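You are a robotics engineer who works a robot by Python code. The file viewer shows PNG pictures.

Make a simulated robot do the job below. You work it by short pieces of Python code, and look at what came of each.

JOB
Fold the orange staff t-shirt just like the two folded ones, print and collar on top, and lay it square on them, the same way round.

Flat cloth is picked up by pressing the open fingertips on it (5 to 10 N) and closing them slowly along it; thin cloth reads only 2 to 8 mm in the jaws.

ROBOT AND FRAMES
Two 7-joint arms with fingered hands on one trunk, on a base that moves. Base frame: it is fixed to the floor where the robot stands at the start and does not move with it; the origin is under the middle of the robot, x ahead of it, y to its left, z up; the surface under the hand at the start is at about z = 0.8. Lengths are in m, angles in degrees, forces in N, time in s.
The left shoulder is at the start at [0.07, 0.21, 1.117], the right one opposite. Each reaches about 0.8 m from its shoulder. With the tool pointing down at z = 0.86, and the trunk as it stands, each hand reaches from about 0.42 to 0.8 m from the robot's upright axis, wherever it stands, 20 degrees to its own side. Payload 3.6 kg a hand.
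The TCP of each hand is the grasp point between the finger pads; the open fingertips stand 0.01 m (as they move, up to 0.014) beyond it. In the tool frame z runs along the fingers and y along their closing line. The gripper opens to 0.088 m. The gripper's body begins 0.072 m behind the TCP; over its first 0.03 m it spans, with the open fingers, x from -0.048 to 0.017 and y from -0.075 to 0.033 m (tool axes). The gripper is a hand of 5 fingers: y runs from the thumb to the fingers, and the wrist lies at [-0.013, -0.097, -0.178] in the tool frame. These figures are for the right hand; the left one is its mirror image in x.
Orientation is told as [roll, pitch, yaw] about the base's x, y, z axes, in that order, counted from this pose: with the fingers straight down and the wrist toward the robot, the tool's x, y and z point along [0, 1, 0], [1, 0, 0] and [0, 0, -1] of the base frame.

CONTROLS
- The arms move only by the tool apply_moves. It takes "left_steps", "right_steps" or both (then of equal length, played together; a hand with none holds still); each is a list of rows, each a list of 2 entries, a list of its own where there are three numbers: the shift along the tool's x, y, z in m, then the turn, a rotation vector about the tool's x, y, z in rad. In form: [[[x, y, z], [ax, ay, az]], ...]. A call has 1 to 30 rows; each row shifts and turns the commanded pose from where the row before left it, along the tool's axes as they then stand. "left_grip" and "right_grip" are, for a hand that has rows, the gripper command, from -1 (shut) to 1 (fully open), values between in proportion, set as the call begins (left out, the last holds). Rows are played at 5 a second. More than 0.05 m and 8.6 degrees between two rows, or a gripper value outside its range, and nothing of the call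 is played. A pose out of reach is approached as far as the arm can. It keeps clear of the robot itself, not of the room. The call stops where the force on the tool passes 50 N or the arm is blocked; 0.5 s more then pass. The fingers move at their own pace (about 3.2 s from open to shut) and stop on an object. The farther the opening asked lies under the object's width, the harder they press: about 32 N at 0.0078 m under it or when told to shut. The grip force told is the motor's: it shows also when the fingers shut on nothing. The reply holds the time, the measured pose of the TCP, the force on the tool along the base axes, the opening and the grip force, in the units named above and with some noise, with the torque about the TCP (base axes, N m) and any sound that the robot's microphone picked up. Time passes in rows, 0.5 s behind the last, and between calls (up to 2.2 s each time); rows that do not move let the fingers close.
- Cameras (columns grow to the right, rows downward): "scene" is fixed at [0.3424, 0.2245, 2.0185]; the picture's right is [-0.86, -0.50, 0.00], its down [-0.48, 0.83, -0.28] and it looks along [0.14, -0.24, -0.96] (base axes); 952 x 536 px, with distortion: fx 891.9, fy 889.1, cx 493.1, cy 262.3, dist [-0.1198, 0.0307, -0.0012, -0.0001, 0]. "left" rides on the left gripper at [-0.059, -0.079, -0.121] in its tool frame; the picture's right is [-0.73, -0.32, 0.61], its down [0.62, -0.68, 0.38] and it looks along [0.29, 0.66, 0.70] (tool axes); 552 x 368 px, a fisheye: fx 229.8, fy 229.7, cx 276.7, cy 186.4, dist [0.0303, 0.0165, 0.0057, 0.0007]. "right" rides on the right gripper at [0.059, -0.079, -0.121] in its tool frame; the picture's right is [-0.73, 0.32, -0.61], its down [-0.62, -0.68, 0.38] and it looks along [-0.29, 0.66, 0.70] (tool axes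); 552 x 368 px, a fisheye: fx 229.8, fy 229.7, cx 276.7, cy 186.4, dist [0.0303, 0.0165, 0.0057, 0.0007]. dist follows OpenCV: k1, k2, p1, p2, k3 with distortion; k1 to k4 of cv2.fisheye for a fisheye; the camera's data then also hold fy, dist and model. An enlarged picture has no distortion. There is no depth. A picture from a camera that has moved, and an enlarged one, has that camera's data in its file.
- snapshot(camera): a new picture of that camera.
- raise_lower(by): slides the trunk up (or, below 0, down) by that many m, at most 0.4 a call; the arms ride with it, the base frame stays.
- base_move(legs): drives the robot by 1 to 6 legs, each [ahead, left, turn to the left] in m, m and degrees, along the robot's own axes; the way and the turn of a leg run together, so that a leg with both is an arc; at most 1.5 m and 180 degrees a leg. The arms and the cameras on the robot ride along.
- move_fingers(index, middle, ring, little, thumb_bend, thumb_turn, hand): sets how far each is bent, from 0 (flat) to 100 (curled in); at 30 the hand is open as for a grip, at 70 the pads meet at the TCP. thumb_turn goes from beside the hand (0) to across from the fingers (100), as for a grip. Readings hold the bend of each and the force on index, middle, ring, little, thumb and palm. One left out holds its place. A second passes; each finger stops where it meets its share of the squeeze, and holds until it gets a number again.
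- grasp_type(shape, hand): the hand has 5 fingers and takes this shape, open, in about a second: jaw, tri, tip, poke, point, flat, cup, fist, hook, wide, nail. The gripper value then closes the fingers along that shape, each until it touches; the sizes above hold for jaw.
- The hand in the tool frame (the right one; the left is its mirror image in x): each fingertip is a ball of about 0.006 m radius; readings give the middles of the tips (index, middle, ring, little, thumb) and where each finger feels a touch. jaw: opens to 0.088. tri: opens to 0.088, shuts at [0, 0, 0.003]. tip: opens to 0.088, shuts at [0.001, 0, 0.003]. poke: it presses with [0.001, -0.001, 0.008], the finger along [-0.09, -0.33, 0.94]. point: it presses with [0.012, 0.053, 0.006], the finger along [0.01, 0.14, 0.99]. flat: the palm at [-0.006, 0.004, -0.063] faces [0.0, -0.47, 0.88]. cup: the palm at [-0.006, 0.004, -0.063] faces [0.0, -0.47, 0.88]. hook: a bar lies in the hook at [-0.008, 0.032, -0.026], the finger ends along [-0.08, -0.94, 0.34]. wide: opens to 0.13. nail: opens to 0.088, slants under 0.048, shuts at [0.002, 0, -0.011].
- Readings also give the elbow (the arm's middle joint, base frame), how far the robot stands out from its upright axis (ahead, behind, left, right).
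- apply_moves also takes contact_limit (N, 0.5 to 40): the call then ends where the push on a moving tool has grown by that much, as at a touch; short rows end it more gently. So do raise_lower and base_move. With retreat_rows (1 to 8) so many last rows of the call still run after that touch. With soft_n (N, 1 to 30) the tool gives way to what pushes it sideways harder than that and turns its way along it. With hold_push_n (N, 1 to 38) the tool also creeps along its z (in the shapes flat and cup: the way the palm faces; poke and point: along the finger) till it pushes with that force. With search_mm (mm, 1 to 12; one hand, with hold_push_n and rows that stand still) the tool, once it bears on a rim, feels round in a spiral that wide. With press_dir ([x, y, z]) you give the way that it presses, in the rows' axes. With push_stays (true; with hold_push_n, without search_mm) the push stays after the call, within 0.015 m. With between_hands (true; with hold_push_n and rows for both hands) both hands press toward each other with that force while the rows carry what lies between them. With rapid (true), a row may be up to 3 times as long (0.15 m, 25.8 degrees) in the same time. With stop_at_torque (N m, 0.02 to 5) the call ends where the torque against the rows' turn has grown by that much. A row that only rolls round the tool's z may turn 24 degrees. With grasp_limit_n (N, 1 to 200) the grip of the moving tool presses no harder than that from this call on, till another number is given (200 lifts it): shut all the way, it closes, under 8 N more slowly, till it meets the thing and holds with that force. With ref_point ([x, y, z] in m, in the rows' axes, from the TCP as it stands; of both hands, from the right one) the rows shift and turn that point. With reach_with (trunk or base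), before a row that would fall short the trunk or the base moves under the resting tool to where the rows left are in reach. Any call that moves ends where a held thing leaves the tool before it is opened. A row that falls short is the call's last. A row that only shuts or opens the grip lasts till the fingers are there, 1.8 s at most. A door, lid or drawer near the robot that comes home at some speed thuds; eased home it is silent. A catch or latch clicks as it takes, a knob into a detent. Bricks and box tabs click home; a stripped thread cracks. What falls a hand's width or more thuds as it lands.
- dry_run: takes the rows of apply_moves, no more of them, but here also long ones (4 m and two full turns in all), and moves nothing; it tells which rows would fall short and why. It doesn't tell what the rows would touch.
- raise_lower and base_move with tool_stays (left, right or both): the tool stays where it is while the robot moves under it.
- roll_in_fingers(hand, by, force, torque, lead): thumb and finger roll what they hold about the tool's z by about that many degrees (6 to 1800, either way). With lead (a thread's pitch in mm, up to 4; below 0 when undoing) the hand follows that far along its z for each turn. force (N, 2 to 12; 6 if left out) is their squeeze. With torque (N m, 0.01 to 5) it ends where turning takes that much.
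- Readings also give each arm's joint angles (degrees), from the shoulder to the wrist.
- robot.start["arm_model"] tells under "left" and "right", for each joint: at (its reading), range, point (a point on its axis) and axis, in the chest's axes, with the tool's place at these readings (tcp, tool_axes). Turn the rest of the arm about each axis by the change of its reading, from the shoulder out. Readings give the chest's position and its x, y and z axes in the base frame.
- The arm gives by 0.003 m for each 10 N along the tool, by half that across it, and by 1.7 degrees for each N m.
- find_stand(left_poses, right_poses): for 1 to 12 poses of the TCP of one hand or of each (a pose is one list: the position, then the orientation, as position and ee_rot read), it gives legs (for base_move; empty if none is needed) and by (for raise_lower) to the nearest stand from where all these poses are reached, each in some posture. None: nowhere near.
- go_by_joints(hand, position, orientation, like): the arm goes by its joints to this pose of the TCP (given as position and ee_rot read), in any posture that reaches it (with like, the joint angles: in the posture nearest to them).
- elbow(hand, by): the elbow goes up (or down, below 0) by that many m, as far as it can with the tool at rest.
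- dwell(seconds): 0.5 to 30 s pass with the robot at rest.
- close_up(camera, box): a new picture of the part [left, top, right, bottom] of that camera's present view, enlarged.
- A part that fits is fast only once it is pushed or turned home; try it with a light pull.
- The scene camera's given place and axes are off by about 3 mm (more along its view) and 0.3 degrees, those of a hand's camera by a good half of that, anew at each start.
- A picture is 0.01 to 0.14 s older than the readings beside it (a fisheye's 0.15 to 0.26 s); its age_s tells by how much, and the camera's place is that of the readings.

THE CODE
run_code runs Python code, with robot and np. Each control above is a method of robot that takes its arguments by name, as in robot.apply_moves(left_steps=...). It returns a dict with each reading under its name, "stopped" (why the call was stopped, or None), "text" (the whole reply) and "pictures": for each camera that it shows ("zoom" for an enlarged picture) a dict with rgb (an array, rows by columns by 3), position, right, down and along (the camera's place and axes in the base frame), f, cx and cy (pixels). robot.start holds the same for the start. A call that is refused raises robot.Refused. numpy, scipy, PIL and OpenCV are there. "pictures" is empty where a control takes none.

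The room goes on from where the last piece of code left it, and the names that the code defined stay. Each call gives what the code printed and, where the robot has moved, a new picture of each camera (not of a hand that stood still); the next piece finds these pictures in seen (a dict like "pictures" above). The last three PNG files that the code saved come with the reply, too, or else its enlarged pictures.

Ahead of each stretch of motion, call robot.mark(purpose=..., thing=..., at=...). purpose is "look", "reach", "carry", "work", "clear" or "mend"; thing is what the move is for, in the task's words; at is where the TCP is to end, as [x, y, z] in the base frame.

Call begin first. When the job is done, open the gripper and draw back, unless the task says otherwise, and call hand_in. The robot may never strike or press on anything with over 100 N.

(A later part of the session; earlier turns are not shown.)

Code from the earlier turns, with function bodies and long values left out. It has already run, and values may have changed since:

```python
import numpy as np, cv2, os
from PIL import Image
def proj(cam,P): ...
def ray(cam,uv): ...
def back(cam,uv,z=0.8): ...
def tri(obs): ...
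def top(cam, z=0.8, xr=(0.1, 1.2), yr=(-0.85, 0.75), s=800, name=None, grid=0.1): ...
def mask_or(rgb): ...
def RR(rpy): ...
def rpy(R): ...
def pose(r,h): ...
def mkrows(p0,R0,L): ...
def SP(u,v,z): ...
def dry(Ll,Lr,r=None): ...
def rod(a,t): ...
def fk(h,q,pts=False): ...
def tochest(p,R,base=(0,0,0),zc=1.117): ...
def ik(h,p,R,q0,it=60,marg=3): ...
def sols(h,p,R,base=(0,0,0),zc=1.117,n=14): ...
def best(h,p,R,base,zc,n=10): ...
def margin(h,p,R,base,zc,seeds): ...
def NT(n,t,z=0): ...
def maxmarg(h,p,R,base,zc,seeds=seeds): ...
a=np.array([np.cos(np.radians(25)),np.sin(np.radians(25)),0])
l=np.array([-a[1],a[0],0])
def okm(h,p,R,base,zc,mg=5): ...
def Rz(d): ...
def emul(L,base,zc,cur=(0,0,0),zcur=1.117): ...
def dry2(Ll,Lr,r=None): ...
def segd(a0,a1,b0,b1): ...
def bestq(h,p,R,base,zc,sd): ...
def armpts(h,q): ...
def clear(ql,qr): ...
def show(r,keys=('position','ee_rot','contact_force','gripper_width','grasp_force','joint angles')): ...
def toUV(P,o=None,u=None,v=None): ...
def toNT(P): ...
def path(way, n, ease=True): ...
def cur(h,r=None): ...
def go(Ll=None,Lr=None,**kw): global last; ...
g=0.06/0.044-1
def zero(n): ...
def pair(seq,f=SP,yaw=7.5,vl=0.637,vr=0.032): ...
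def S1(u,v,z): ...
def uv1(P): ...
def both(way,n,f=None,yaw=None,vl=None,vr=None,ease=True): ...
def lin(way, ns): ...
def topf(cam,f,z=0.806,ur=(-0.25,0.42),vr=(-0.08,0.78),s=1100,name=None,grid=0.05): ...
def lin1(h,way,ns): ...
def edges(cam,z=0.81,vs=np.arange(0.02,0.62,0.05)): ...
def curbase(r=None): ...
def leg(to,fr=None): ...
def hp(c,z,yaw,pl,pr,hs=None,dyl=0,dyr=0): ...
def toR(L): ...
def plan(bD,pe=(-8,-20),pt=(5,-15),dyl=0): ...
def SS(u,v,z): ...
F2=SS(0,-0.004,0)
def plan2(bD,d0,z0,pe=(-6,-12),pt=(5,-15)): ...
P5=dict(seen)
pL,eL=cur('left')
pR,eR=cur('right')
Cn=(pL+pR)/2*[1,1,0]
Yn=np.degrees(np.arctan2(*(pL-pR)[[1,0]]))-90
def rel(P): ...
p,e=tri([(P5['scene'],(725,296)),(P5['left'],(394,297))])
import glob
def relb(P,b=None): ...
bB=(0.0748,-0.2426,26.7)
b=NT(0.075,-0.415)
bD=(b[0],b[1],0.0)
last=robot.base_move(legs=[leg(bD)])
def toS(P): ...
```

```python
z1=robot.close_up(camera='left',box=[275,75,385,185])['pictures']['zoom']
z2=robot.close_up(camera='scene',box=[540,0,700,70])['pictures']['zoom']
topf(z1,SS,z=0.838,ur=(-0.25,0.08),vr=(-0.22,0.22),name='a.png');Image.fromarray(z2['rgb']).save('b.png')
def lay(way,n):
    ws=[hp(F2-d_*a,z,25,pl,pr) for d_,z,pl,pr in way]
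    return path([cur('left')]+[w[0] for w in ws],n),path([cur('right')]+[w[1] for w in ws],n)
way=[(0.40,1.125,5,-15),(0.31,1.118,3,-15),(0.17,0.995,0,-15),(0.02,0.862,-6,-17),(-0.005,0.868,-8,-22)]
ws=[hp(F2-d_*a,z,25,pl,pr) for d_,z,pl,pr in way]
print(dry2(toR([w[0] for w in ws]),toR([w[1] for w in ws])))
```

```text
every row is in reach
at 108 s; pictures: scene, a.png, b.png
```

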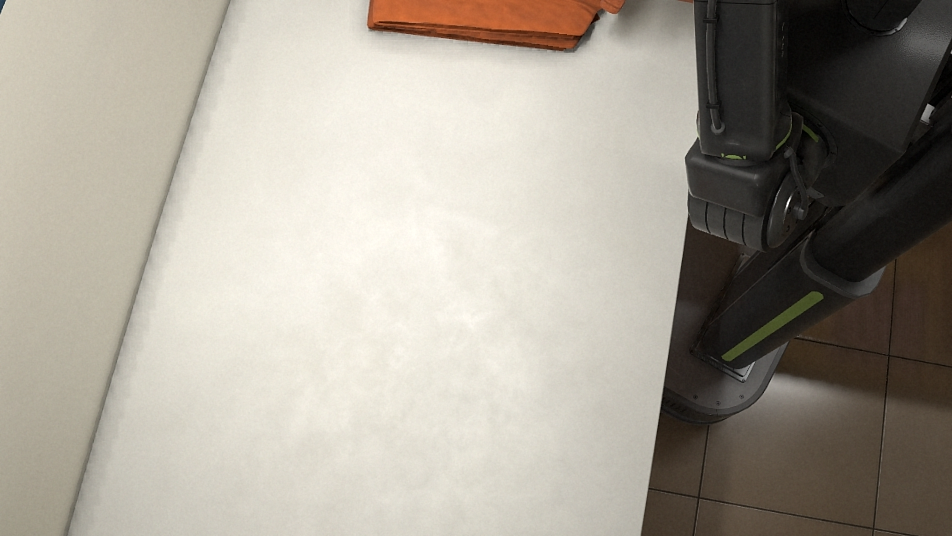

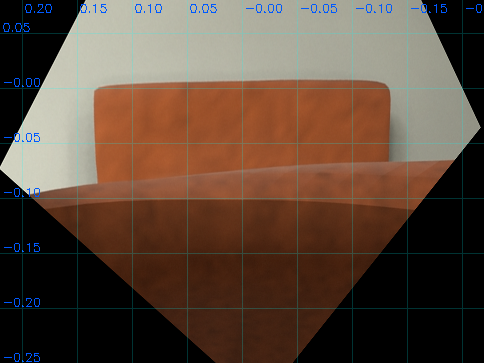

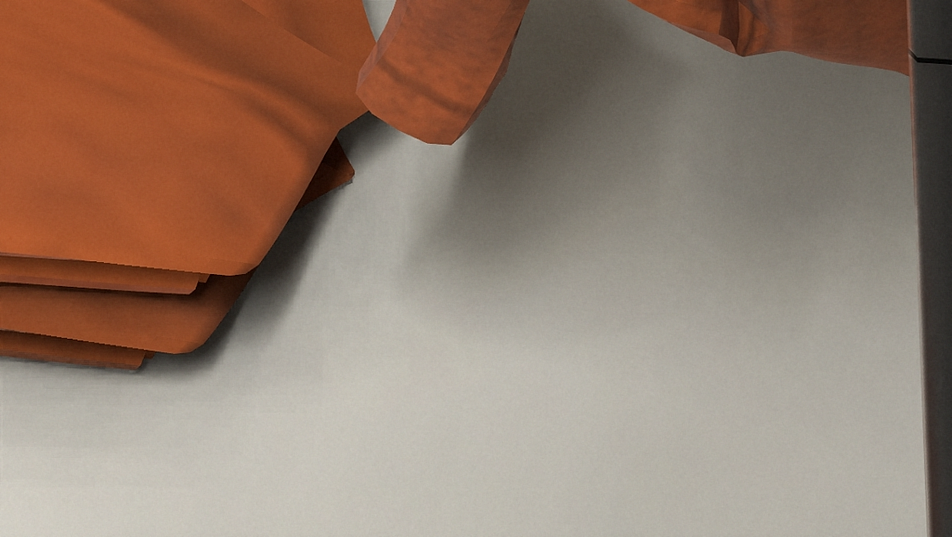

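```python
F2=SS(0,-0.002,0)
robot.mark(purpose='carry',thing='folded orange t-shirt, onto the stack',at=hp(F2-0.02*a,0.862,25,0,0)[1][0].tolist())
Ll,Lr=lay([(0.403,1.155,5,-15),(0.385,1.127,5,-15),(0.32,1.115,3,-15),(0.26,1.072,2,-15)],20)
print(toS([x[0] for x in Ll])[::2].tolist())
d=dry2(Ll,Lr);print(d)
if d.startswith('every'): go(Ll,Lr)
```

```text
[[-0.399, 0.097, 1.183], [-0.403, 0.106, 1.17], [-0.402, 0.113, 1.152], [-0.39, 0.113, 1.131], [-0.367, 0.112, 1.12], [-0.339, 0.112, 1.117], [-0.313, 0.113, 1.113], [-0.292, 0.113, 1.102], [-0.276, 0.113, 1.088], [-0.264, 0.113, 1.077]]
every row is in reach
t 112.3 stopped: None base [0.2005, -0.3749, -0.3] chest [0.2045, -0.3786, 1.1998]
  left [0.6322, -0.4463, 1.0723] [-0.2, 1.9, 24.9] [-1.3, 0.4, -0.2] 0.0032 32.2 [127.3, -1.7, -112.3, 105.5, 92.6, -80.6, 126.8]
  right [0.727, -0.6503, 1.0727] [0.2, -15.2, 25.1] [0.5, 0.2, -0.6] 0.0042 32.0 [122.7, 76.0, -122.9, 117.9, 77.2, -35.6, 24.2]
at 112 s; pictures: scene, right, left
```

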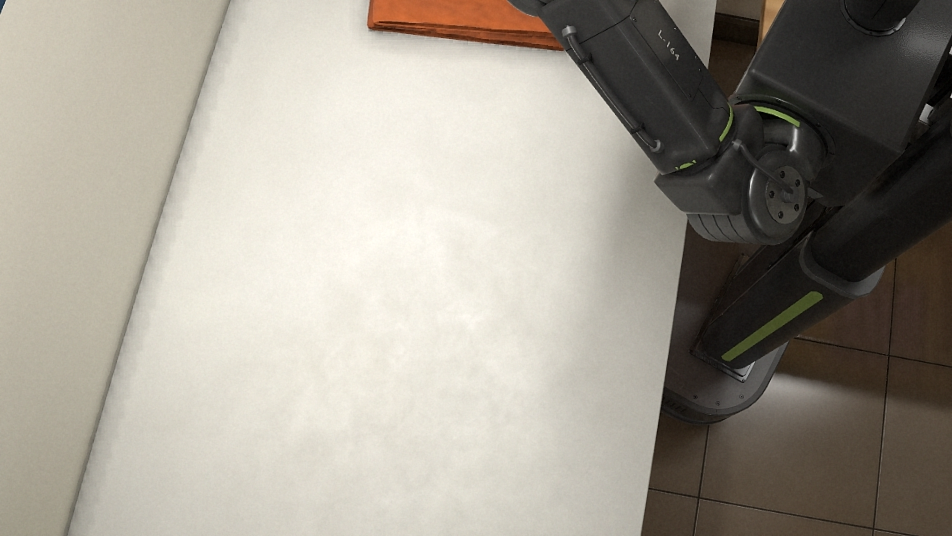

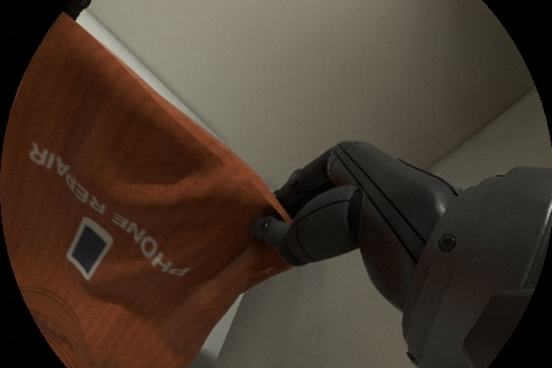

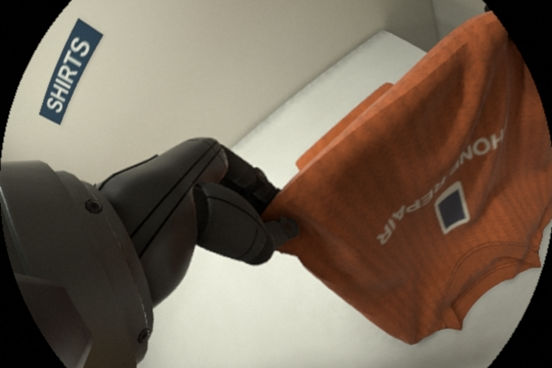

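```python
Ll,Lr=lay([(0.15,0.972,0,-15),(0.035,0.872,-5,-16)],20)
d=dry2(Ll,Lr);print(d)
if d.startswith('every'): go(Ll,Lr)
print(last['left_elbow'],last['right_elbow'])
```

```text
every row is in reach
t 117.6 stopped: None base [0.2005, -0.3749, -0.3] chest [0.206, -0.3774, 1.2005]
  left [0.8359, -0.3505, 0.8716] [0.3, -4.9, 24.9] [-0.7, -0.4, 0.8] 0.0032 32.1 [89.0, 4.1, -121.3, 68.6, 54.8, -66.9, 108.6]
  right [0.9333, -0.5574, 0.8709] [-0.4, -15.8, 25.0] [-0.1, -1.0, -0.2] 0.0042 31.5 [77.1, 26.9, -104.6, 49.4, 100.5, -14.2, -7.6]
[0.581, -0.172, 1.18] [0.546, -0.703, 1.13]
at 118 s; pictures: scene, right, left
```

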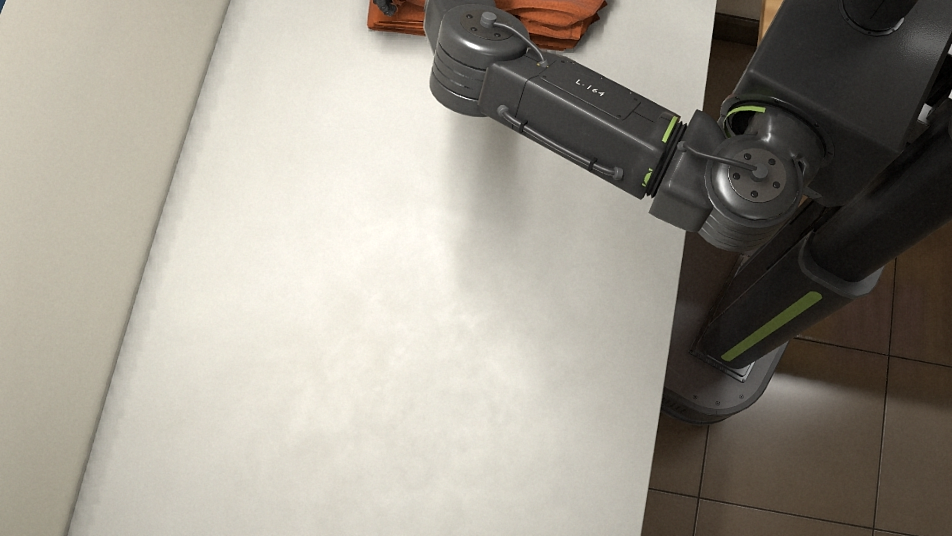

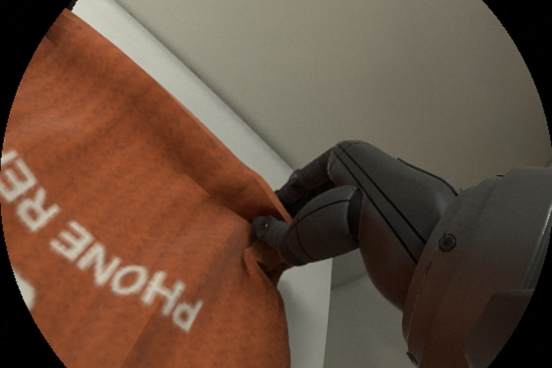

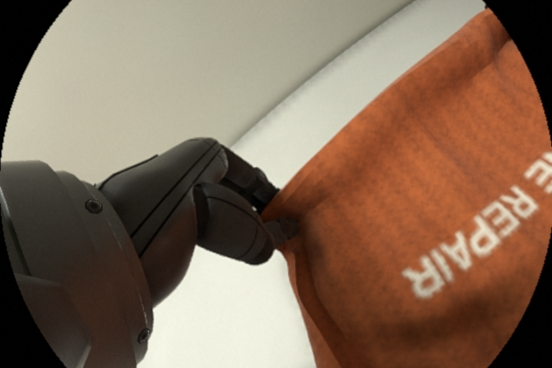

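```python
P6=dict(seen)
z1=robot.close_up(camera='scene',box=[490,0,630,70])['pictures']['zoom']
z2=robot.close_up(camera='scene',box=[350,0,470,60])['pictures']['zoom']
for z in (0.85,0.86,0.87): print(z,toS(back(P6['left'],[(420,283)],z)),toS(back(P6['right'],[(187,318),(25,300)],z)))
zz=robot.close_up(camera='right',box=[180,190,360,368])['pictures']['zoom']
```

```text
0.85 [[-0.105  0.062  0.85 ]] [[-0.104 -0.094  0.85 ]
 [-0.138 -0.028  0.85 ]]
0.86 [[-0.107  0.061  0.86 ]] [[-0.108 -0.091  0.86 ]
 [-0.139 -0.031  0.86 ]]
0.87 [[-0.108  0.061  0.87 ]] [[-0.111 -0.087  0.87 ]
 [-0.139 -0.033  0.87 ]]
at 118 s; pictures: 144_zoom.png, 145_zoom.png, 146_zoom.png
```

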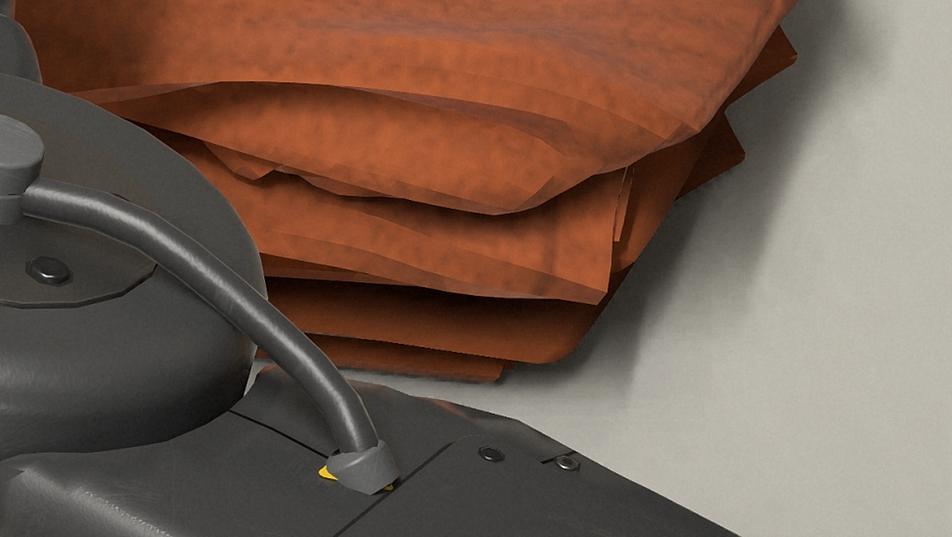

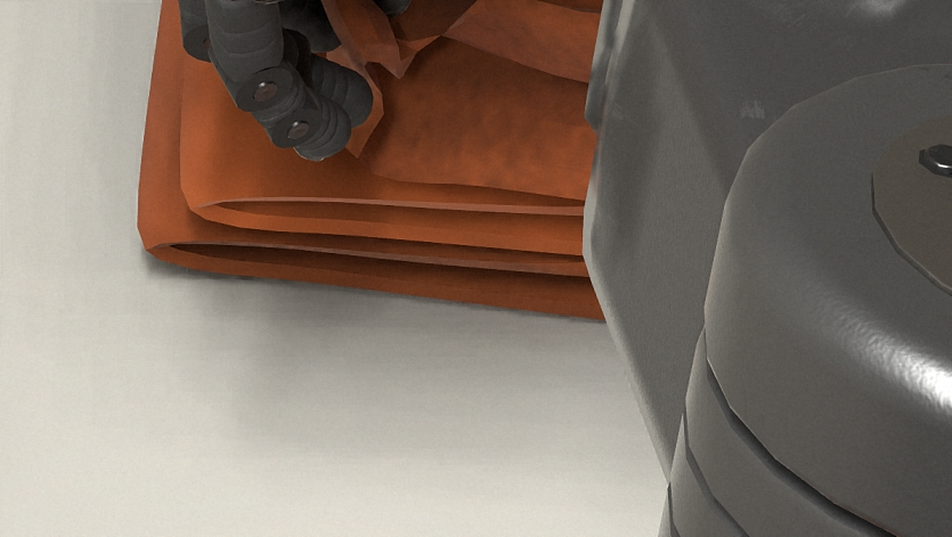

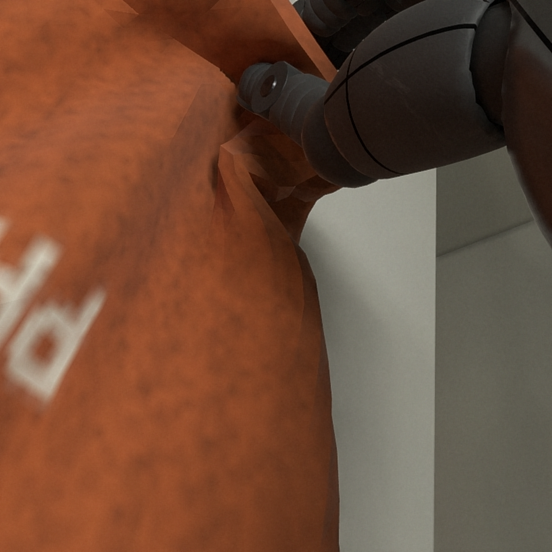

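```python
for z in (0.84,0.85,0.86,0.87): print(z,'hem corner, loop, shoulder',toS(back(z1,[(600,303),(500,213),(700,130)],z)).tolist(),'edge near fold',toS(back(z2,[(375,175),(580,198)],z)).tolist())
print('stack edge',toS(back(z2,[(200,205),(580,208)],0.838)).tolist(),toS(back(z1,[(630,265)],0.836)).tolist())
for z in (0.84,0.85,0.86): print(z,'right edge',toS(back(zz,[(300,245),(322,340),(338,520)],z)).tolist(),'left edge',toS(back(P6['left'],[(290,275),(315,365)],z)).tolist())
```

```text
0.84 hem corner, loop, shoulder [[-0.304, 0.142, 0.84], [-0.28, 0.122, 0.84], [-0.323, 0.097, 0.84]] edge near fold [[-0.028, 0.13, 0.84], [-0.068, 0.132, 0.84]]
0.85 hem corner, loop, shoulder [[-0.303, 0.148, 0.85], [-0.28, 0.128, 0.85], [-0.322, 0.103, 0.85]] edge near fold [[-0.03, 0.136, 0.85], [-0.069, 0.138, 0.85]]
0.86 hem corner, loop, shoulder [[-0.303, 0.154, 0.86], [-0.279, 0.134, 0.86], [-0.322, 0.11, 0.86]] edge near fold [[-0.032, 0.142, 0.86], [-0.07, 0.144, 0.86]]
0.87 hem corner, loop, shoulder [[-0.302, 0.16, 0.87], [-0.279, 0.14, 0.87], [-0.321, 0.116, 0.87]] edge near fold [[-0.033, 0.148, 0.87], [-0.072, 0.15, 0.87]]
stack edge [[0.005, 0.139, 0.838], [-0.068, 0.133, 0.838]] [[-0.31, 0.13, 0.836]]
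0.84 right edge [[-0.048, -0.156, 0.84], [-0.07, -0.169, 0.84], [-0.105, -0.179, 0.84]] left edge [[-0.049, 0.141, 0.84], [-0.119, 0.146, 0.84]]
0.85 right edge [[-0.055, -0.148, 0.85], [-0.076, -0.16, 0.85], [-0.108, -0.169, 0.85]] left edge [[-0.054, 0.135, 0.85], [-0.119, 0.14, 0.85]]
0.86 right edge [[-0.063, -0.14, 0.86], [-0.082, -0.151, 0.86], [-0.111, -0.16, 0.86]] left edge [[-0.059, 0.129, 0.86], [-0.12, 0.134, 0.86]]
at 118 s; pictures: none, as the robot has not moved
```

```python
F3=SS(0,0.003,0)
def linw(way,ns):
    ws=[hp(F3-d_*a,z,25,pl,pr) for d_,z,pl,pr in way]
    return lin1('left',[w[0] for w in ws],ns),lin1('right',[w[1] for w in ws],ns)
Ll,Lr=linw([(0.022,0.864,-4,-15)],[5])
d=dry2(Ll,Lr);print(d)
if d.startswith('every'):
    go(Ll,Lr)
    Ll,Lr=linw([(0.021,0.864,-4,-15),(-0.002,0.870,-6,-19),(-0.006,0.895,-7,-20),(0.02,0.94,-6,-19),(0.08,0.99,-3,-15)],[2,7,2,3,4])
    d=dry2(Ll,Lr);print(d)
    if d.startswith('every'):
        robot.mark(purpose='clear',thing='folded orange t-shirt',at=Lr[-1][0].tolist())
        go(Ll,Lr,left_grip=g,right_grip=g)
```

```text
every row is in reach
t 119.1 stopped: None base [0.2005, -0.3749, -0.3] chest [0.2059, -0.3774, 1.1987]
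  left [0.8467, -0.3411, 0.8643] [-0.1, -4.2, 25.2] [-1.9, -0.8, 1.0] 0.0032 31.8 [86.4, 5.4, -118.1, 65.4, 53.2, -66.2, 105.2]
  right [0.9413, -0.5453, 0.8645] [0.1, -15.1, 24.9] [-0.1, -1.1, 0.5] 0.0042 32.5 [74.8, 23.0, -99.8, 43.1, 103.8, -17.1, -14.2]
every row is in reach
t 123.4 stopped: None base [0.2005, -0.3749, -0.3] chest [0.2059, -0.3775, 1.1999]
  left [0.7937, -0.3659, 0.9893] [-0.2, -3.0, 25.0] [0.0, 0.5, 0.2] 0.0591 0.1 [107.0, 7.6, -119.4, 86.4, 68.5, -74.4, 110.5]
  right [0.889, -0.5696, 0.9903] [0.2, -15.1, 24.7] [0.4, -0.3, -0.3] 0.0608 0.0 [101.3, 39.8, -120.5, 78.5, 82.4, -18.6, 25.7]
at 123 s; pictures: scene, right, left
```

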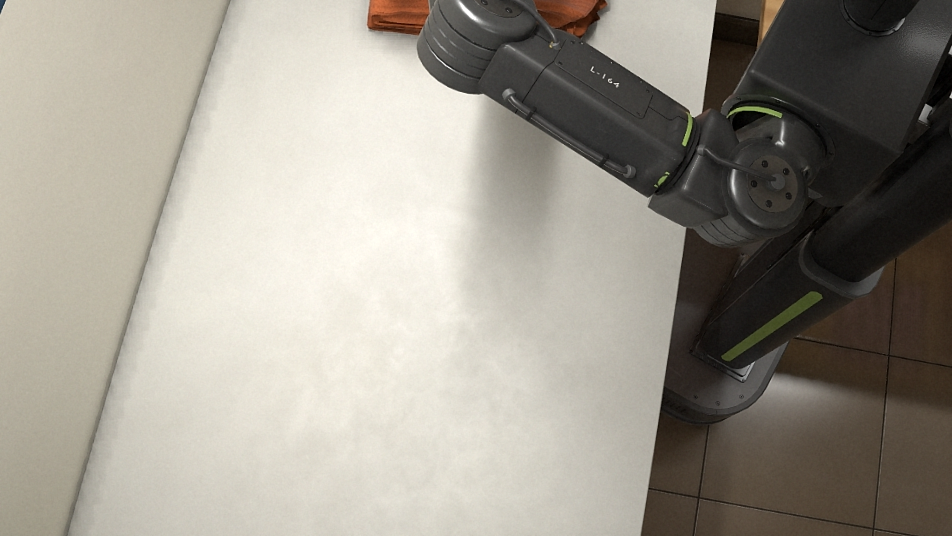

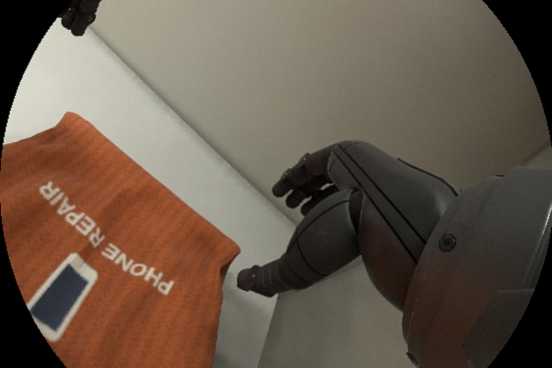

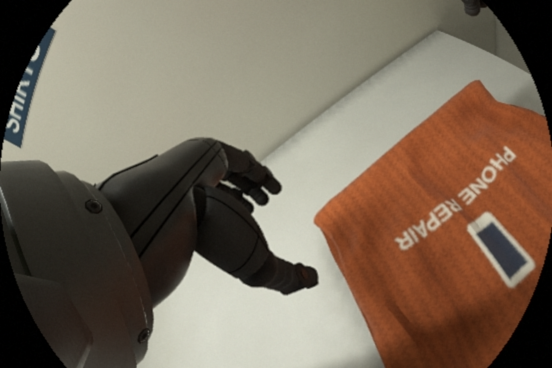

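```python
P7=dict(seen)
print('far corners',[toS(tri(o)[0]).tolist() for o in ([(P7['left'],(314,219)),(P7['right'],(68,112))],[(P7['left'],(477,80)),(P7['right'],(241,250))])])
print('text ends, phone',[toS(tri(o)[0]).tolist() for o in ([(P7['left'],(404,241)),(P7['right'],(47,189))],[(P7['left'],(508,154)),(P7['right'],(166,286))],[(P7['left'],(501,248)),(P7['right'],(60,298))])])
Ll=path([cur('left'),(SS(-0.2,0.2,1.05),[0,0,15]),(SS(-0.30,0.29,1.06),[0,0,0])],14)
Lr=path([cur('right'),(SS(-0.2,-0.14,1.05),[0,-8,25]),(SS(-0.33,-0.17,1.08),[0,0,25])],14)
d=dry2(Ll,Lr);print(d)
robot.mark(purpose='clear',thing='folded orange t-shirt',at=Lr[-1][0].tolist())
if d.startswith('every'): go(Ll,Lr,left_grip=1,right_grip=1)
```

```text
far corners [[[-0.004, 0.136, 0.863]], [[-0.005, -0.15, 0.867]]]
text ends, phone [[[-0.097, 0.06, 0.87]], [[-0.097, -0.088, 0.862]], [[-0.161, -0.013, 0.855]]]
left hand would fall short: row 12, 13, 14 (row 12: joint 4 at its end (1 is at the shoulder); short by 0.014 m and 2.0 degrees; the last pose is in reach with the trunk moved by -0.15 m; with reach_with the robot looks for a place from which the rows are in reach)
at 123 s; pictures: scene
```

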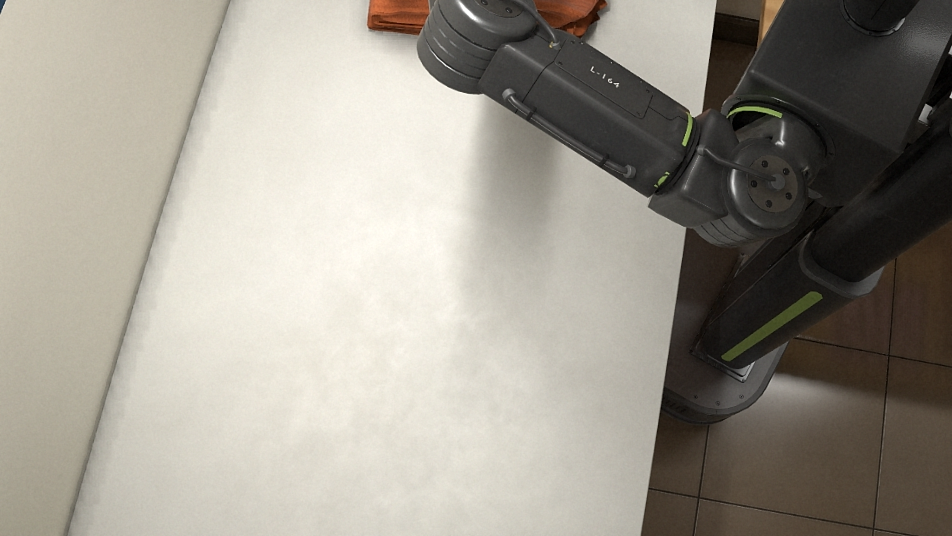

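```python
Ll=path([cur('left'),(SS(-0.12,0.25,1.02),[0,0,0]),(SS(-0.14,0.44,1.0),[0,0,-35])],16)
Lr=path([cur('right'),(SS(-0.2,-0.14,1.05),[0,-8,25]),(SS(-0.33,-0.17,1.08),[0,0,25])],16)
d=dry2(Ll,Lr);print(d)
if d.startswith('every'): go(Ll,Lr,left_grip=1,right_grip=1)
```

```text
every row is in reach
t 128.0 stopped: None base [0.2005, -0.3749, -0.3] chest [0.2036, -0.3766, 1.1987]
  left [0.6021, -0.0974, 1.0008] [-0.3, 0.1, -34.9] [-0.6, 0.1, 0.9] 0.0866 0.0 [119.2, 92.8, -122.8, 133.5, 81.6, -51.6, 8.6]
  right [0.6879, -0.7316, 1.0806] [-0.3, 0.1, 25.1] [0.0, 0.3, -0.1] 0.083 0.1 [125.4, 81.8, -117.6, 109.9, 95.6, -58.5, 2.0]
at 128 s; pictures: scene, right, left
```

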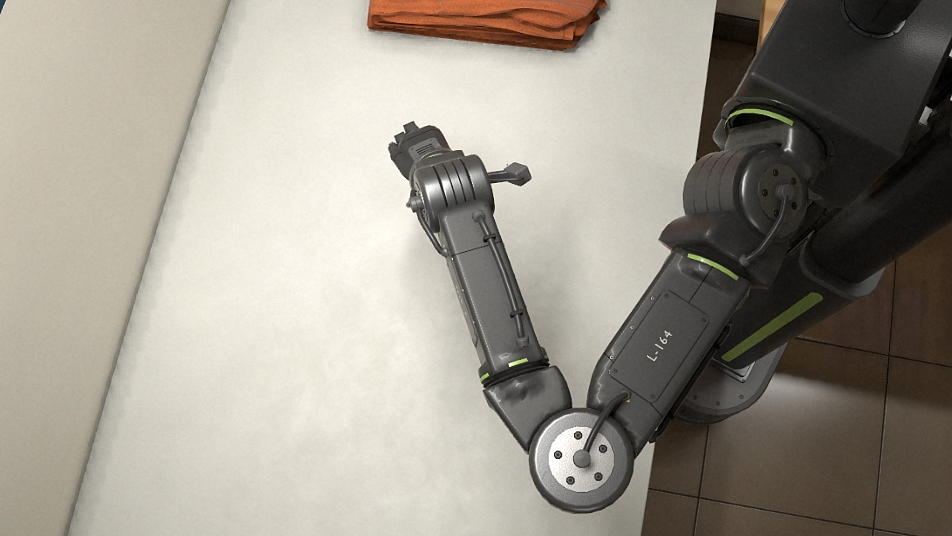

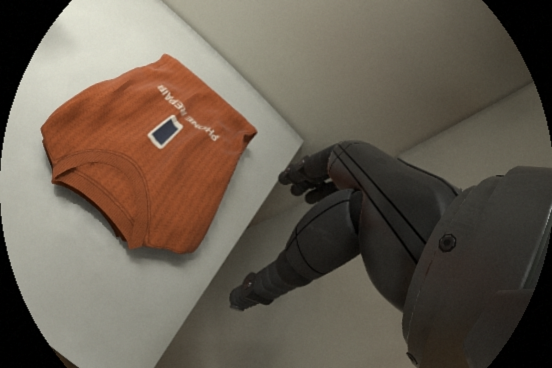

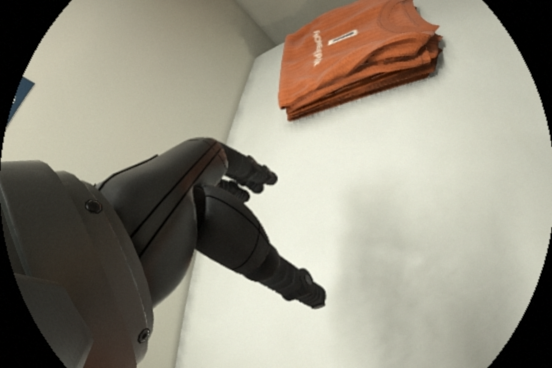

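```python
P8=dict(seen)
zr8=robot.close_up(camera='right',box=[30,40,270,280])['pictures']['zoom']
zl8=robot.close_up(camera='left',box=[270,0,455,135])['pictures']['zoom']
zs8=robot.close_up(camera='scene',box=[355,0,625,70])['pictures']['zoom']
```

```text
at 128 s; pictures: 157_zoom.png, 158_zoom.png, 159_zoom.png
```

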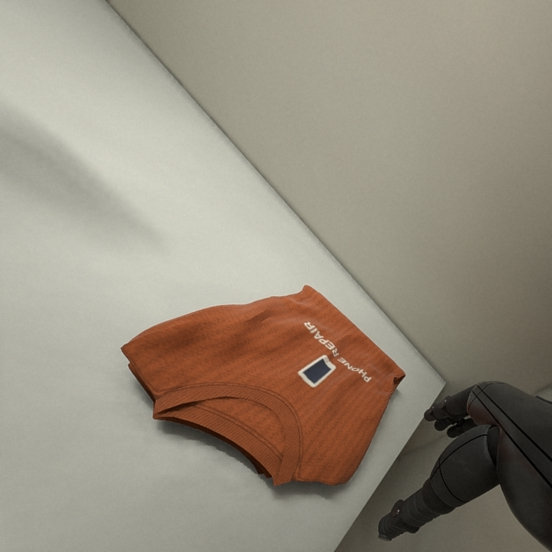

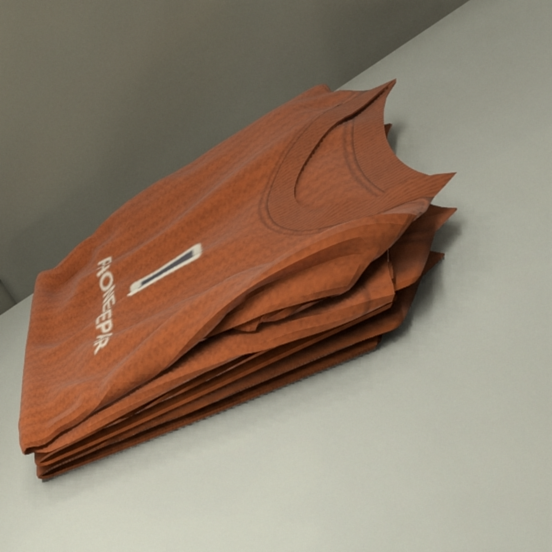

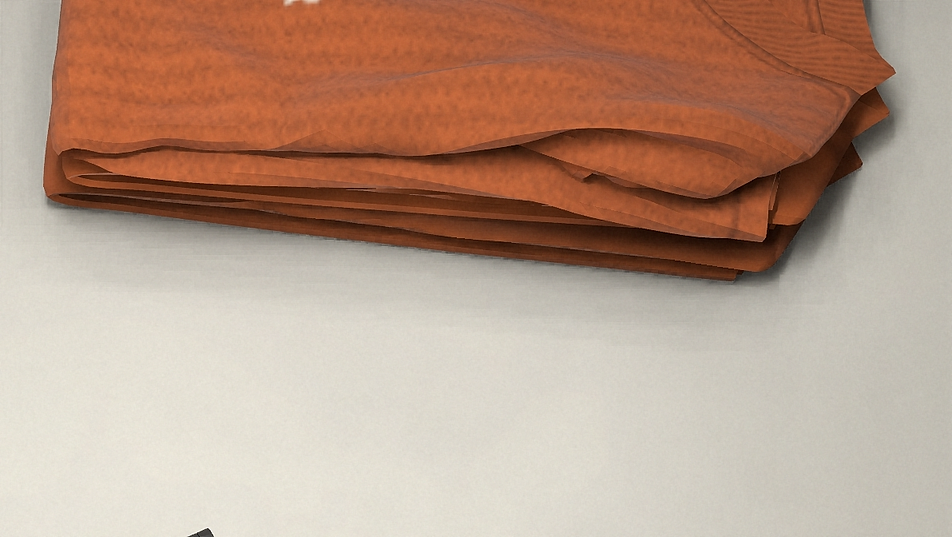

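```python
zr9=robot.close_up(camera='right',box=[30,100,170,260])['pictures']['zoom']
zr10=robot.close_up(camera='right',box=[130,45,270,185])['pictures']['zoom']
def T_S(o):
    p,e=tri(o);return toS(p).tolist(),[x.tolist() for x in e]
print('tip L',T_S([(zl8,(456,172)),(zs8,(895,72)),(zr8,(154,418))]))
print('tip R',T_S([(zl8,(396,79)),(zr8,(275,486))]))
print('far L',T_S([(zl8,(22,450)),(zs8,(55,152)),(zr8,(305,286))]))
print('far R',T_S([(zl8,(38,274)),(zr8,(405,376))]))
print('hem L',T_S([(zl8,(393,300)),(zs8,(766,240))]))
print('sleeve bit',T_S([(zl8,(255,331)),(zs8,(585,182))]))
print('shoulder roll',T_S([(zl8,(347,292)),(zs8,(712,198))]))
print('ridge',T_S([(zl8,(250,290)),(zs8,(570,130))]))
print('phone',T_S([(zl8,(166,270)),(zr8,(317,371))]))
print('neck low',T_S([(zl8,(263,210)),(zr8,(272,394))]))
topf(P8['right'],SS,z=0.865,ur=(-0.42,0.06),vr=(-0.22,0.22),s=1400,name='a.png')
Image.fromarray(zr9['rgb']).save('b.png');Image.fromarray(zr10['rgb']).save('c.png')
```

```text
tip L ([[-0.351, 0.057, 0.842]], [[-5.8, 4.7], [14.6, 0.6], [3.2, -2.1]])
tip R ([[-0.355, -0.097, 0.845]], [[-0.7, 0.4], [-0.3, 0.2]])
far L ([[0.004, 0.138, 0.856]], [[-1.1, 3.9], [14.3, 0.7], [2.1, -0.5]])
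far R ([[-0.009, -0.151, 0.871]], [[2.0, 0.7], [0.7, -0.7]])
hem L ([[-0.298, 0.145, 0.84]], [[-6.6, 1.2], [7.4, 3.6]])
sleeve bit ([[-0.219, 0.134, 0.858]], [[-4.4, 2.2], [7.3, 0.6]])
shoulder roll ([[-0.274, 0.136, 0.856]], [[-7.9, 2.3], [9.9, 3.5]])
ridge ([[-0.217, 0.128, 0.888]], [[-13.0, 6.7], [20.5, 2.3]])
phone ([[-0.162, -0.014, 0.858]], [[0.4, 0.0], [0.1, -0.1]])
neck low ([[-0.25, -0.003, 0.861]], [[4.0, -0.6], [1.9, -1.1]])
at 128 s; pictures: a.png, b.png, c.png
```

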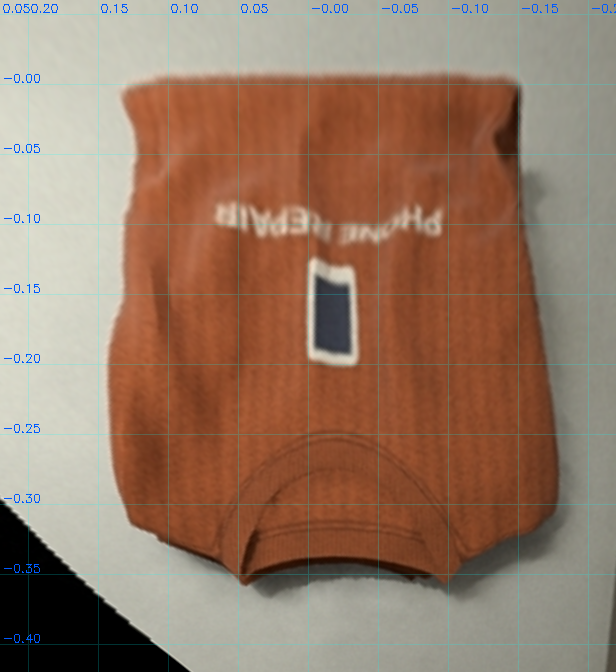

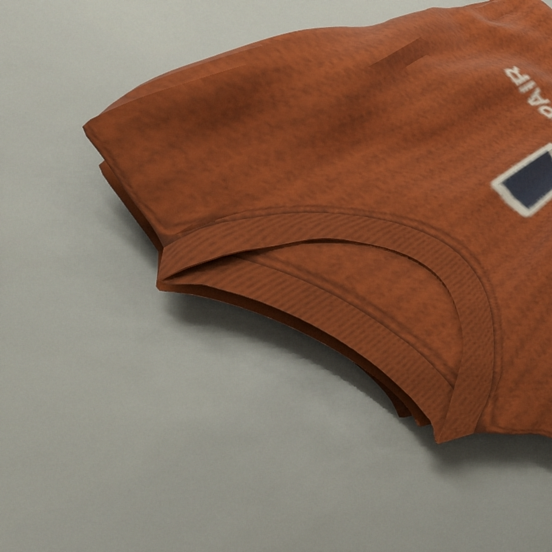

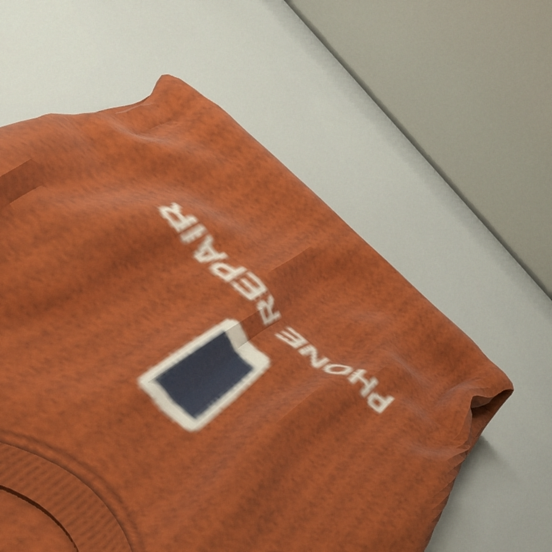

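```python
Lr=path([cur('right'),(SS(-0.27,-0.235,0.98),[0,-20,45]),(SS(-0.22,-0.25,0.92),[0,-30,60])],12)
d=robot.dry_run(right_steps=mkrows(*pose(last,'right'),Lr));print(d['text'])
if d['text'].startswith('every'):
    robot.mark(purpose='look',thing='folded orange t-shirt, right edge',at=Lr[-1][0].tolist())
    go(None,Lr)
```

```text
every row is in reach
right fingertips at the last pose, as now bent (base frame): [[0.839, -0.716, 0.943], [0.851, -0.722, 0.942], [0.863, -0.73, 0.944], [0.869, -0.745, 0.957], [0.8, -0.794, 0.894]]
t 130.9 stopped: None base [0.2005, -0.3749, -0.3] chest [0.2042, -0.3763, 1.2003]
  left [0.6022, -0.0969, 1.0001] [-0.3, 0.1, -34.9] [-1.1, 0.2, -0.6] 0.0866 0.1 [118.9, 93.0, -123.0, 133.6, 81.2, -51.3, 8.6]
  right [0.8209, -0.7568, 0.9192] [0.2, -29.9, 59.8] [0.8, -1.8, -0.1] 0.083 0.1 [69.3, 39.7, -86.1, 15.1, 164.0, -80.0, -105.0]
at 131 s; pictures: scene, right
```

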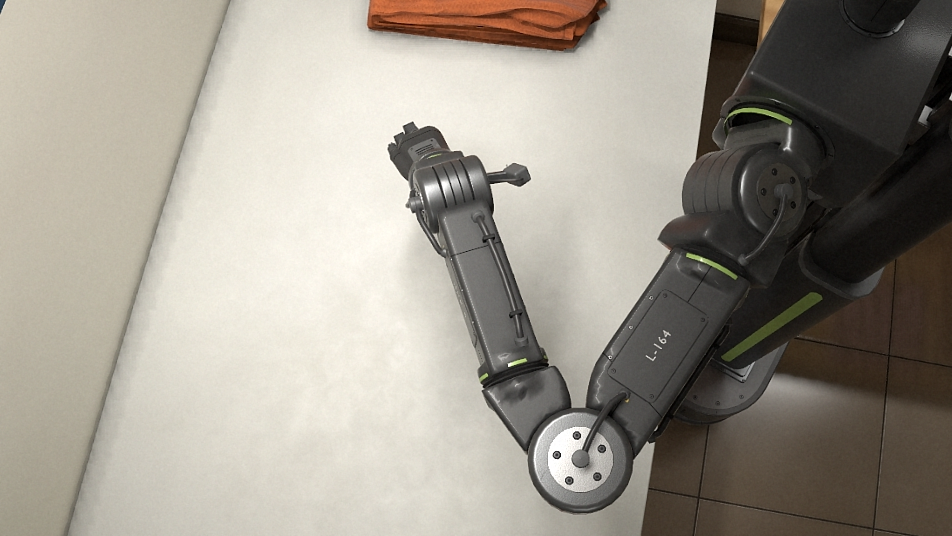

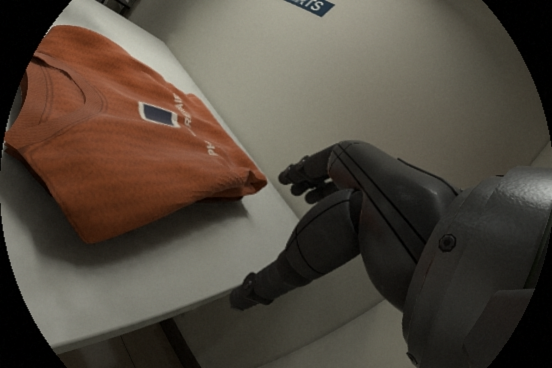

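```python
P9=dict(seen)
z1=robot.close_up(camera='right',box=[10,120,170,280])['pictures']['zoom']
z2=robot.close_up(camera='right',box=[160,130,280,250])['pictures']['zoom']
for n_,z in (('b1',z1),('b2',z2)):
    im=z['rgb'].astype(float)/255
    Image.fromarray((np.clip(im*1.7,0,1)**0.8*255).astype(np.uint8)).save(n_+'.png')
print('shoulder R',T_S([(P9['right'],(88,244)),(P8['right'],(190,253))]))
print('far R',T_S([(P9['right'],(267,181)),(P8['right'],(257,132))]))
for z in (0.82,0.83,0.84,0.85): print(z,toS(back(P9['right'],[(88,244),(140,228),(200,200)],z)).tolist(),toS(back(P8['right'],[(193,251),(215,212),(235,168)],z)).tolist())
```

```text
shoulder R ([[-0.293, -0.181, 0.821]], [[-3.6, 0.6], [1.1, -1.2]])
far R ([[-0.016, -0.148, 0.875]], [[0.3, 0.0], [-0.3, 0.0]])
0.82 [[-0.29, -0.18, 0.82], [-0.235, -0.171, 0.82], [-0.126, -0.139, 0.82]] [[-0.29, -0.183, 0.82], [-0.203, -0.179, 0.82], [-0.088, -0.164, 0.82]]
0.83 [[-0.294, -0.186, 0.83], [-0.243, -0.177, 0.83], [-0.14, -0.147, 0.83]] [[-0.293, -0.181, 0.83], [-0.208, -0.178, 0.83], [-0.097, -0.162, 0.83]]
0.84 [[-0.298, -0.191, 0.84], [-0.25, -0.183, 0.84], [-0.154, -0.155, 0.84]] [[-0.296, -0.179, 0.84], [-0.214, -0.176, 0.84], [-0.105, -0.161, 0.84]]
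0.85 [[-0.303, -0.197, 0.85], [-0.258, -0.19, 0.85], [-0.168, -0.164, 0.85]] [[-0.299, -0.177, 0.85], [-0.219, -0.174, 0.85], [-0.113, -0.159, 0.85]]
at 131 s; pictures: b1.png, b2.png
```

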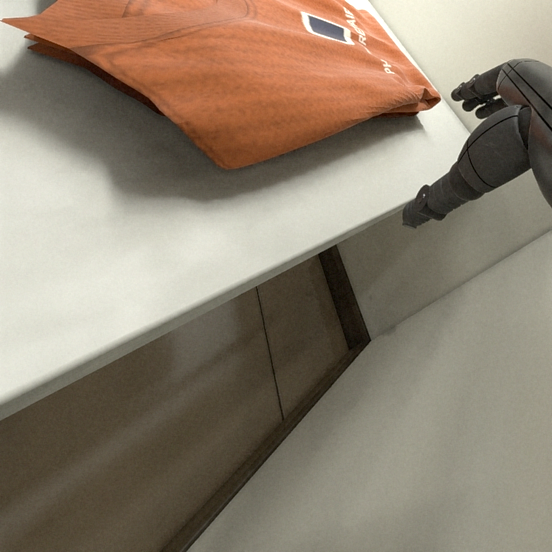

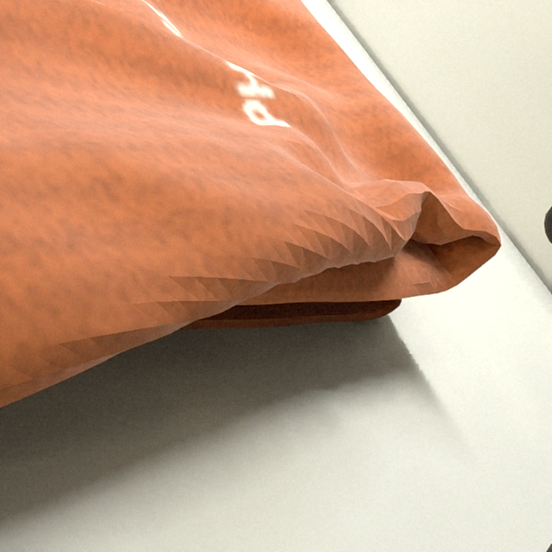

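```python
print('neck edge centre',T_S([(zl8,(392,150)),(zr8,(222,437))]))
# ready poses
Lr=path([cur('right'),(SS(-0.33,-0.2,0.95),[0,-15,35]),(SS(-0.50,-0.075,0.87),[0,-8,25])],12)
Ll=path([cur('left'),(SS(-0.25,0.2,0.98),[0,0,-50]),(SS(-0.30,-0.015,0.90),[0,0,-60])],12)
print(dry2(Ll,Lr))
for yw in (-65,-50,-35):
  for u0 in (-0.45,-0.48):
    LL=[(SS(-0.30,-0.015,z),RR([0,0,yw])) for z in (0.92,0.845,0.95,0.95,0.95)]
    LR=[(SS(u0,-0.09,0.88),RR([0,-8,25]))]*3+[(SS(-0.305,-0.085,0.83),RR([0,-8,25])),(SS(-0.305,-0.02,0.83),RR([0,-8,25]))]
    print(yw,u0,dry2(LL,LR))
```

```text
neck edge centre ([[-0.335, -0.005, 0.845]], [[2.2, -0.8], [1.1, -0.6]])
every row is in reach
-65 -0.45 every row is in reach
-65 -0.48 right hand would fall short: row 5 (row 5: joint 1, 2 at its end (1 is at the shoulder); short by 0.044 m and 0.0 degrees; another posture of the arm reaches the last pose; with reach_with the robot looks for a place from which the rows are in reach)
-50 -0.45 every row is in reach
-50 -0.48 right hand would fall short: row 5 (row 5: joint 1, 2 at its end (1 is at the shoulder); short by 0.044 m and 0.0 degrees; another posture of the arm reaches the last pose; with reach_with the robot looks for a place from which the rows are in reach)
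-35 -0.45 every row is in reach
-35 -0.48 right hand would fall short: row 5 (row 5: joint 1, 2 at its end (1 is at the shoulder); short by 0.044 m and 0.0 degrees; another posture of the arm reaches the last pose; with reach_with the robot looks for a place from which the rows are in reach)
at 131 s; pictures: scene
```

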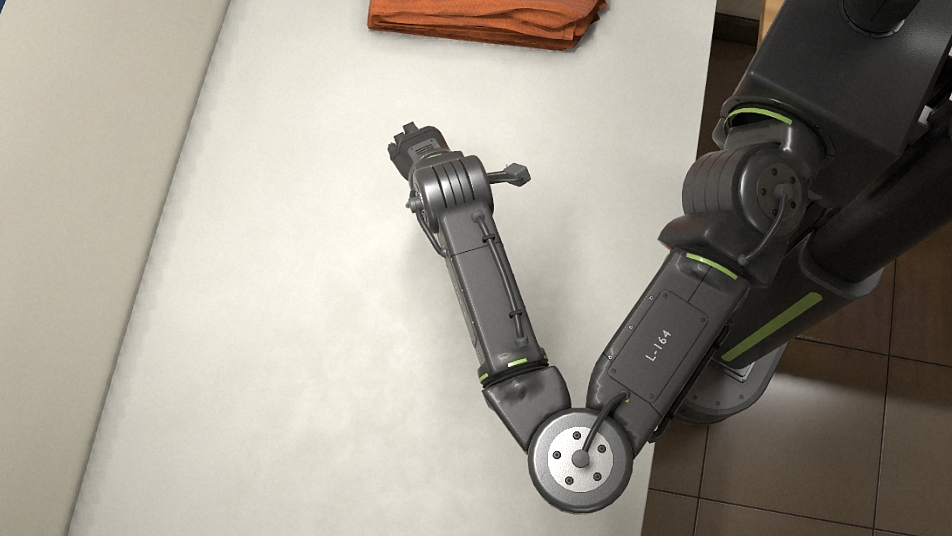

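```python
Lr=path([cur('right'),(SS(-0.33,-0.2,0.95),[0,-15,35]),(SS(-0.44,-0.09,0.885),[0,-8,25])],14)
Ll=path([cur('left'),(SS(-0.25,0.2,0.98),[0,0,-52]),(SS(-0.305,-0.012,0.915),[0,0,-65])],14)
d=dry2(Ll,Lr);print(d)
robot.mark(purpose='mend',thing='folded orange t-shirt, drooping right side',at=Lr[-1][0].tolist())
if d.startswith('every'):
    go(Ll,Lr,left_grip=0.045/0.044-1)
```

```text
every row is in reach
t 134.8 stopped: None base [0.2005, -0.3749, -0.3] chest [0.2039, -0.3789, 1.2011]
  left [0.6425, -0.5776, 0.9132] [0.3, 0.2, -65.2] [-0.7, -0.2, 0.4] 0.0446 0.1 [89.6, -2.2, -109.5, 86.7, 67.1, -38.6, 38.4]
  right [0.5539, -0.7064, 0.8847] [0.1, -8.1, 25.2] [-0.5, 0.1, 0.2] 0.083 0.1 [67.6, 101.0, -105.9, 132.2, 36.5, -17.2, 36.0]
at 135 s; pictures: scene, right, left
```

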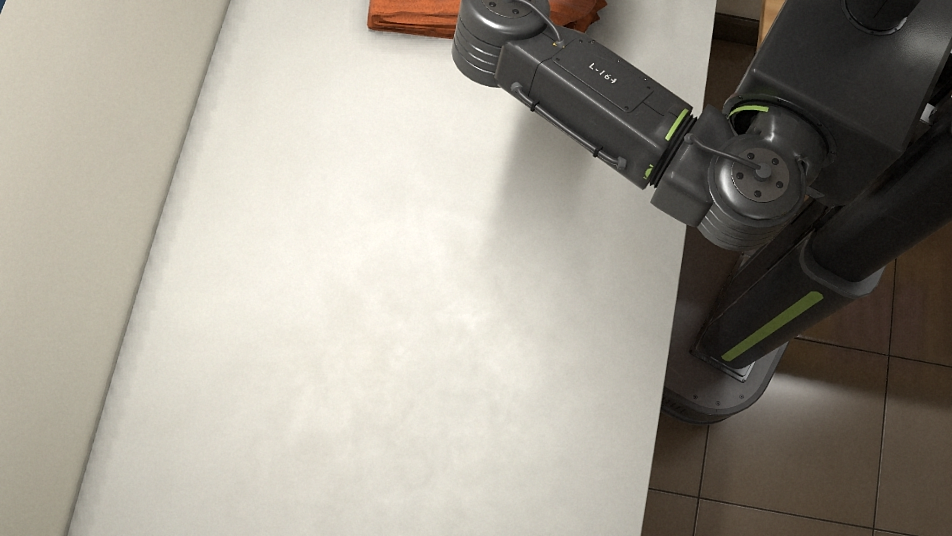

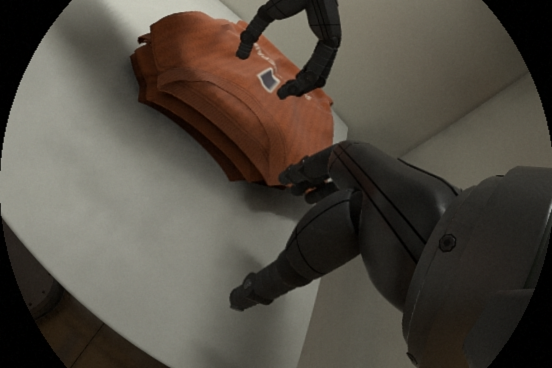

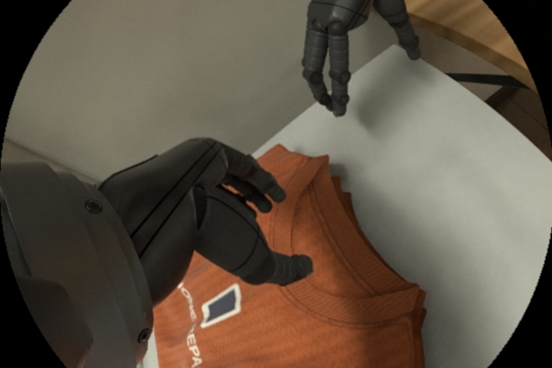

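```python
P10=dict(seen)
def bright(z,name,k=2.2,gm=0.75):
    im=z['rgb'].astype(float)/255;Image.fromarray((np.clip(im*k,0,1)**gm*255).astype(np.uint8)).save(name)
z1=robot.close_up(camera='right',box=[120,10,240,130])['pictures']['zoom'];bright(z1,'b1.png')
z2=robot.close_up(camera='right',box=[190,80,310,200])['pictures']['zoom'];bright(z2,'b2.png')
topf(P10['left'],SS,z=0.845,ur=(-0.40,-0.15),vr=(-0.2,0.17),s=2200,name='a.png',grid=0.02)
```

```text
at 135 s; pictures: b1.png, b2.png, a.png
```

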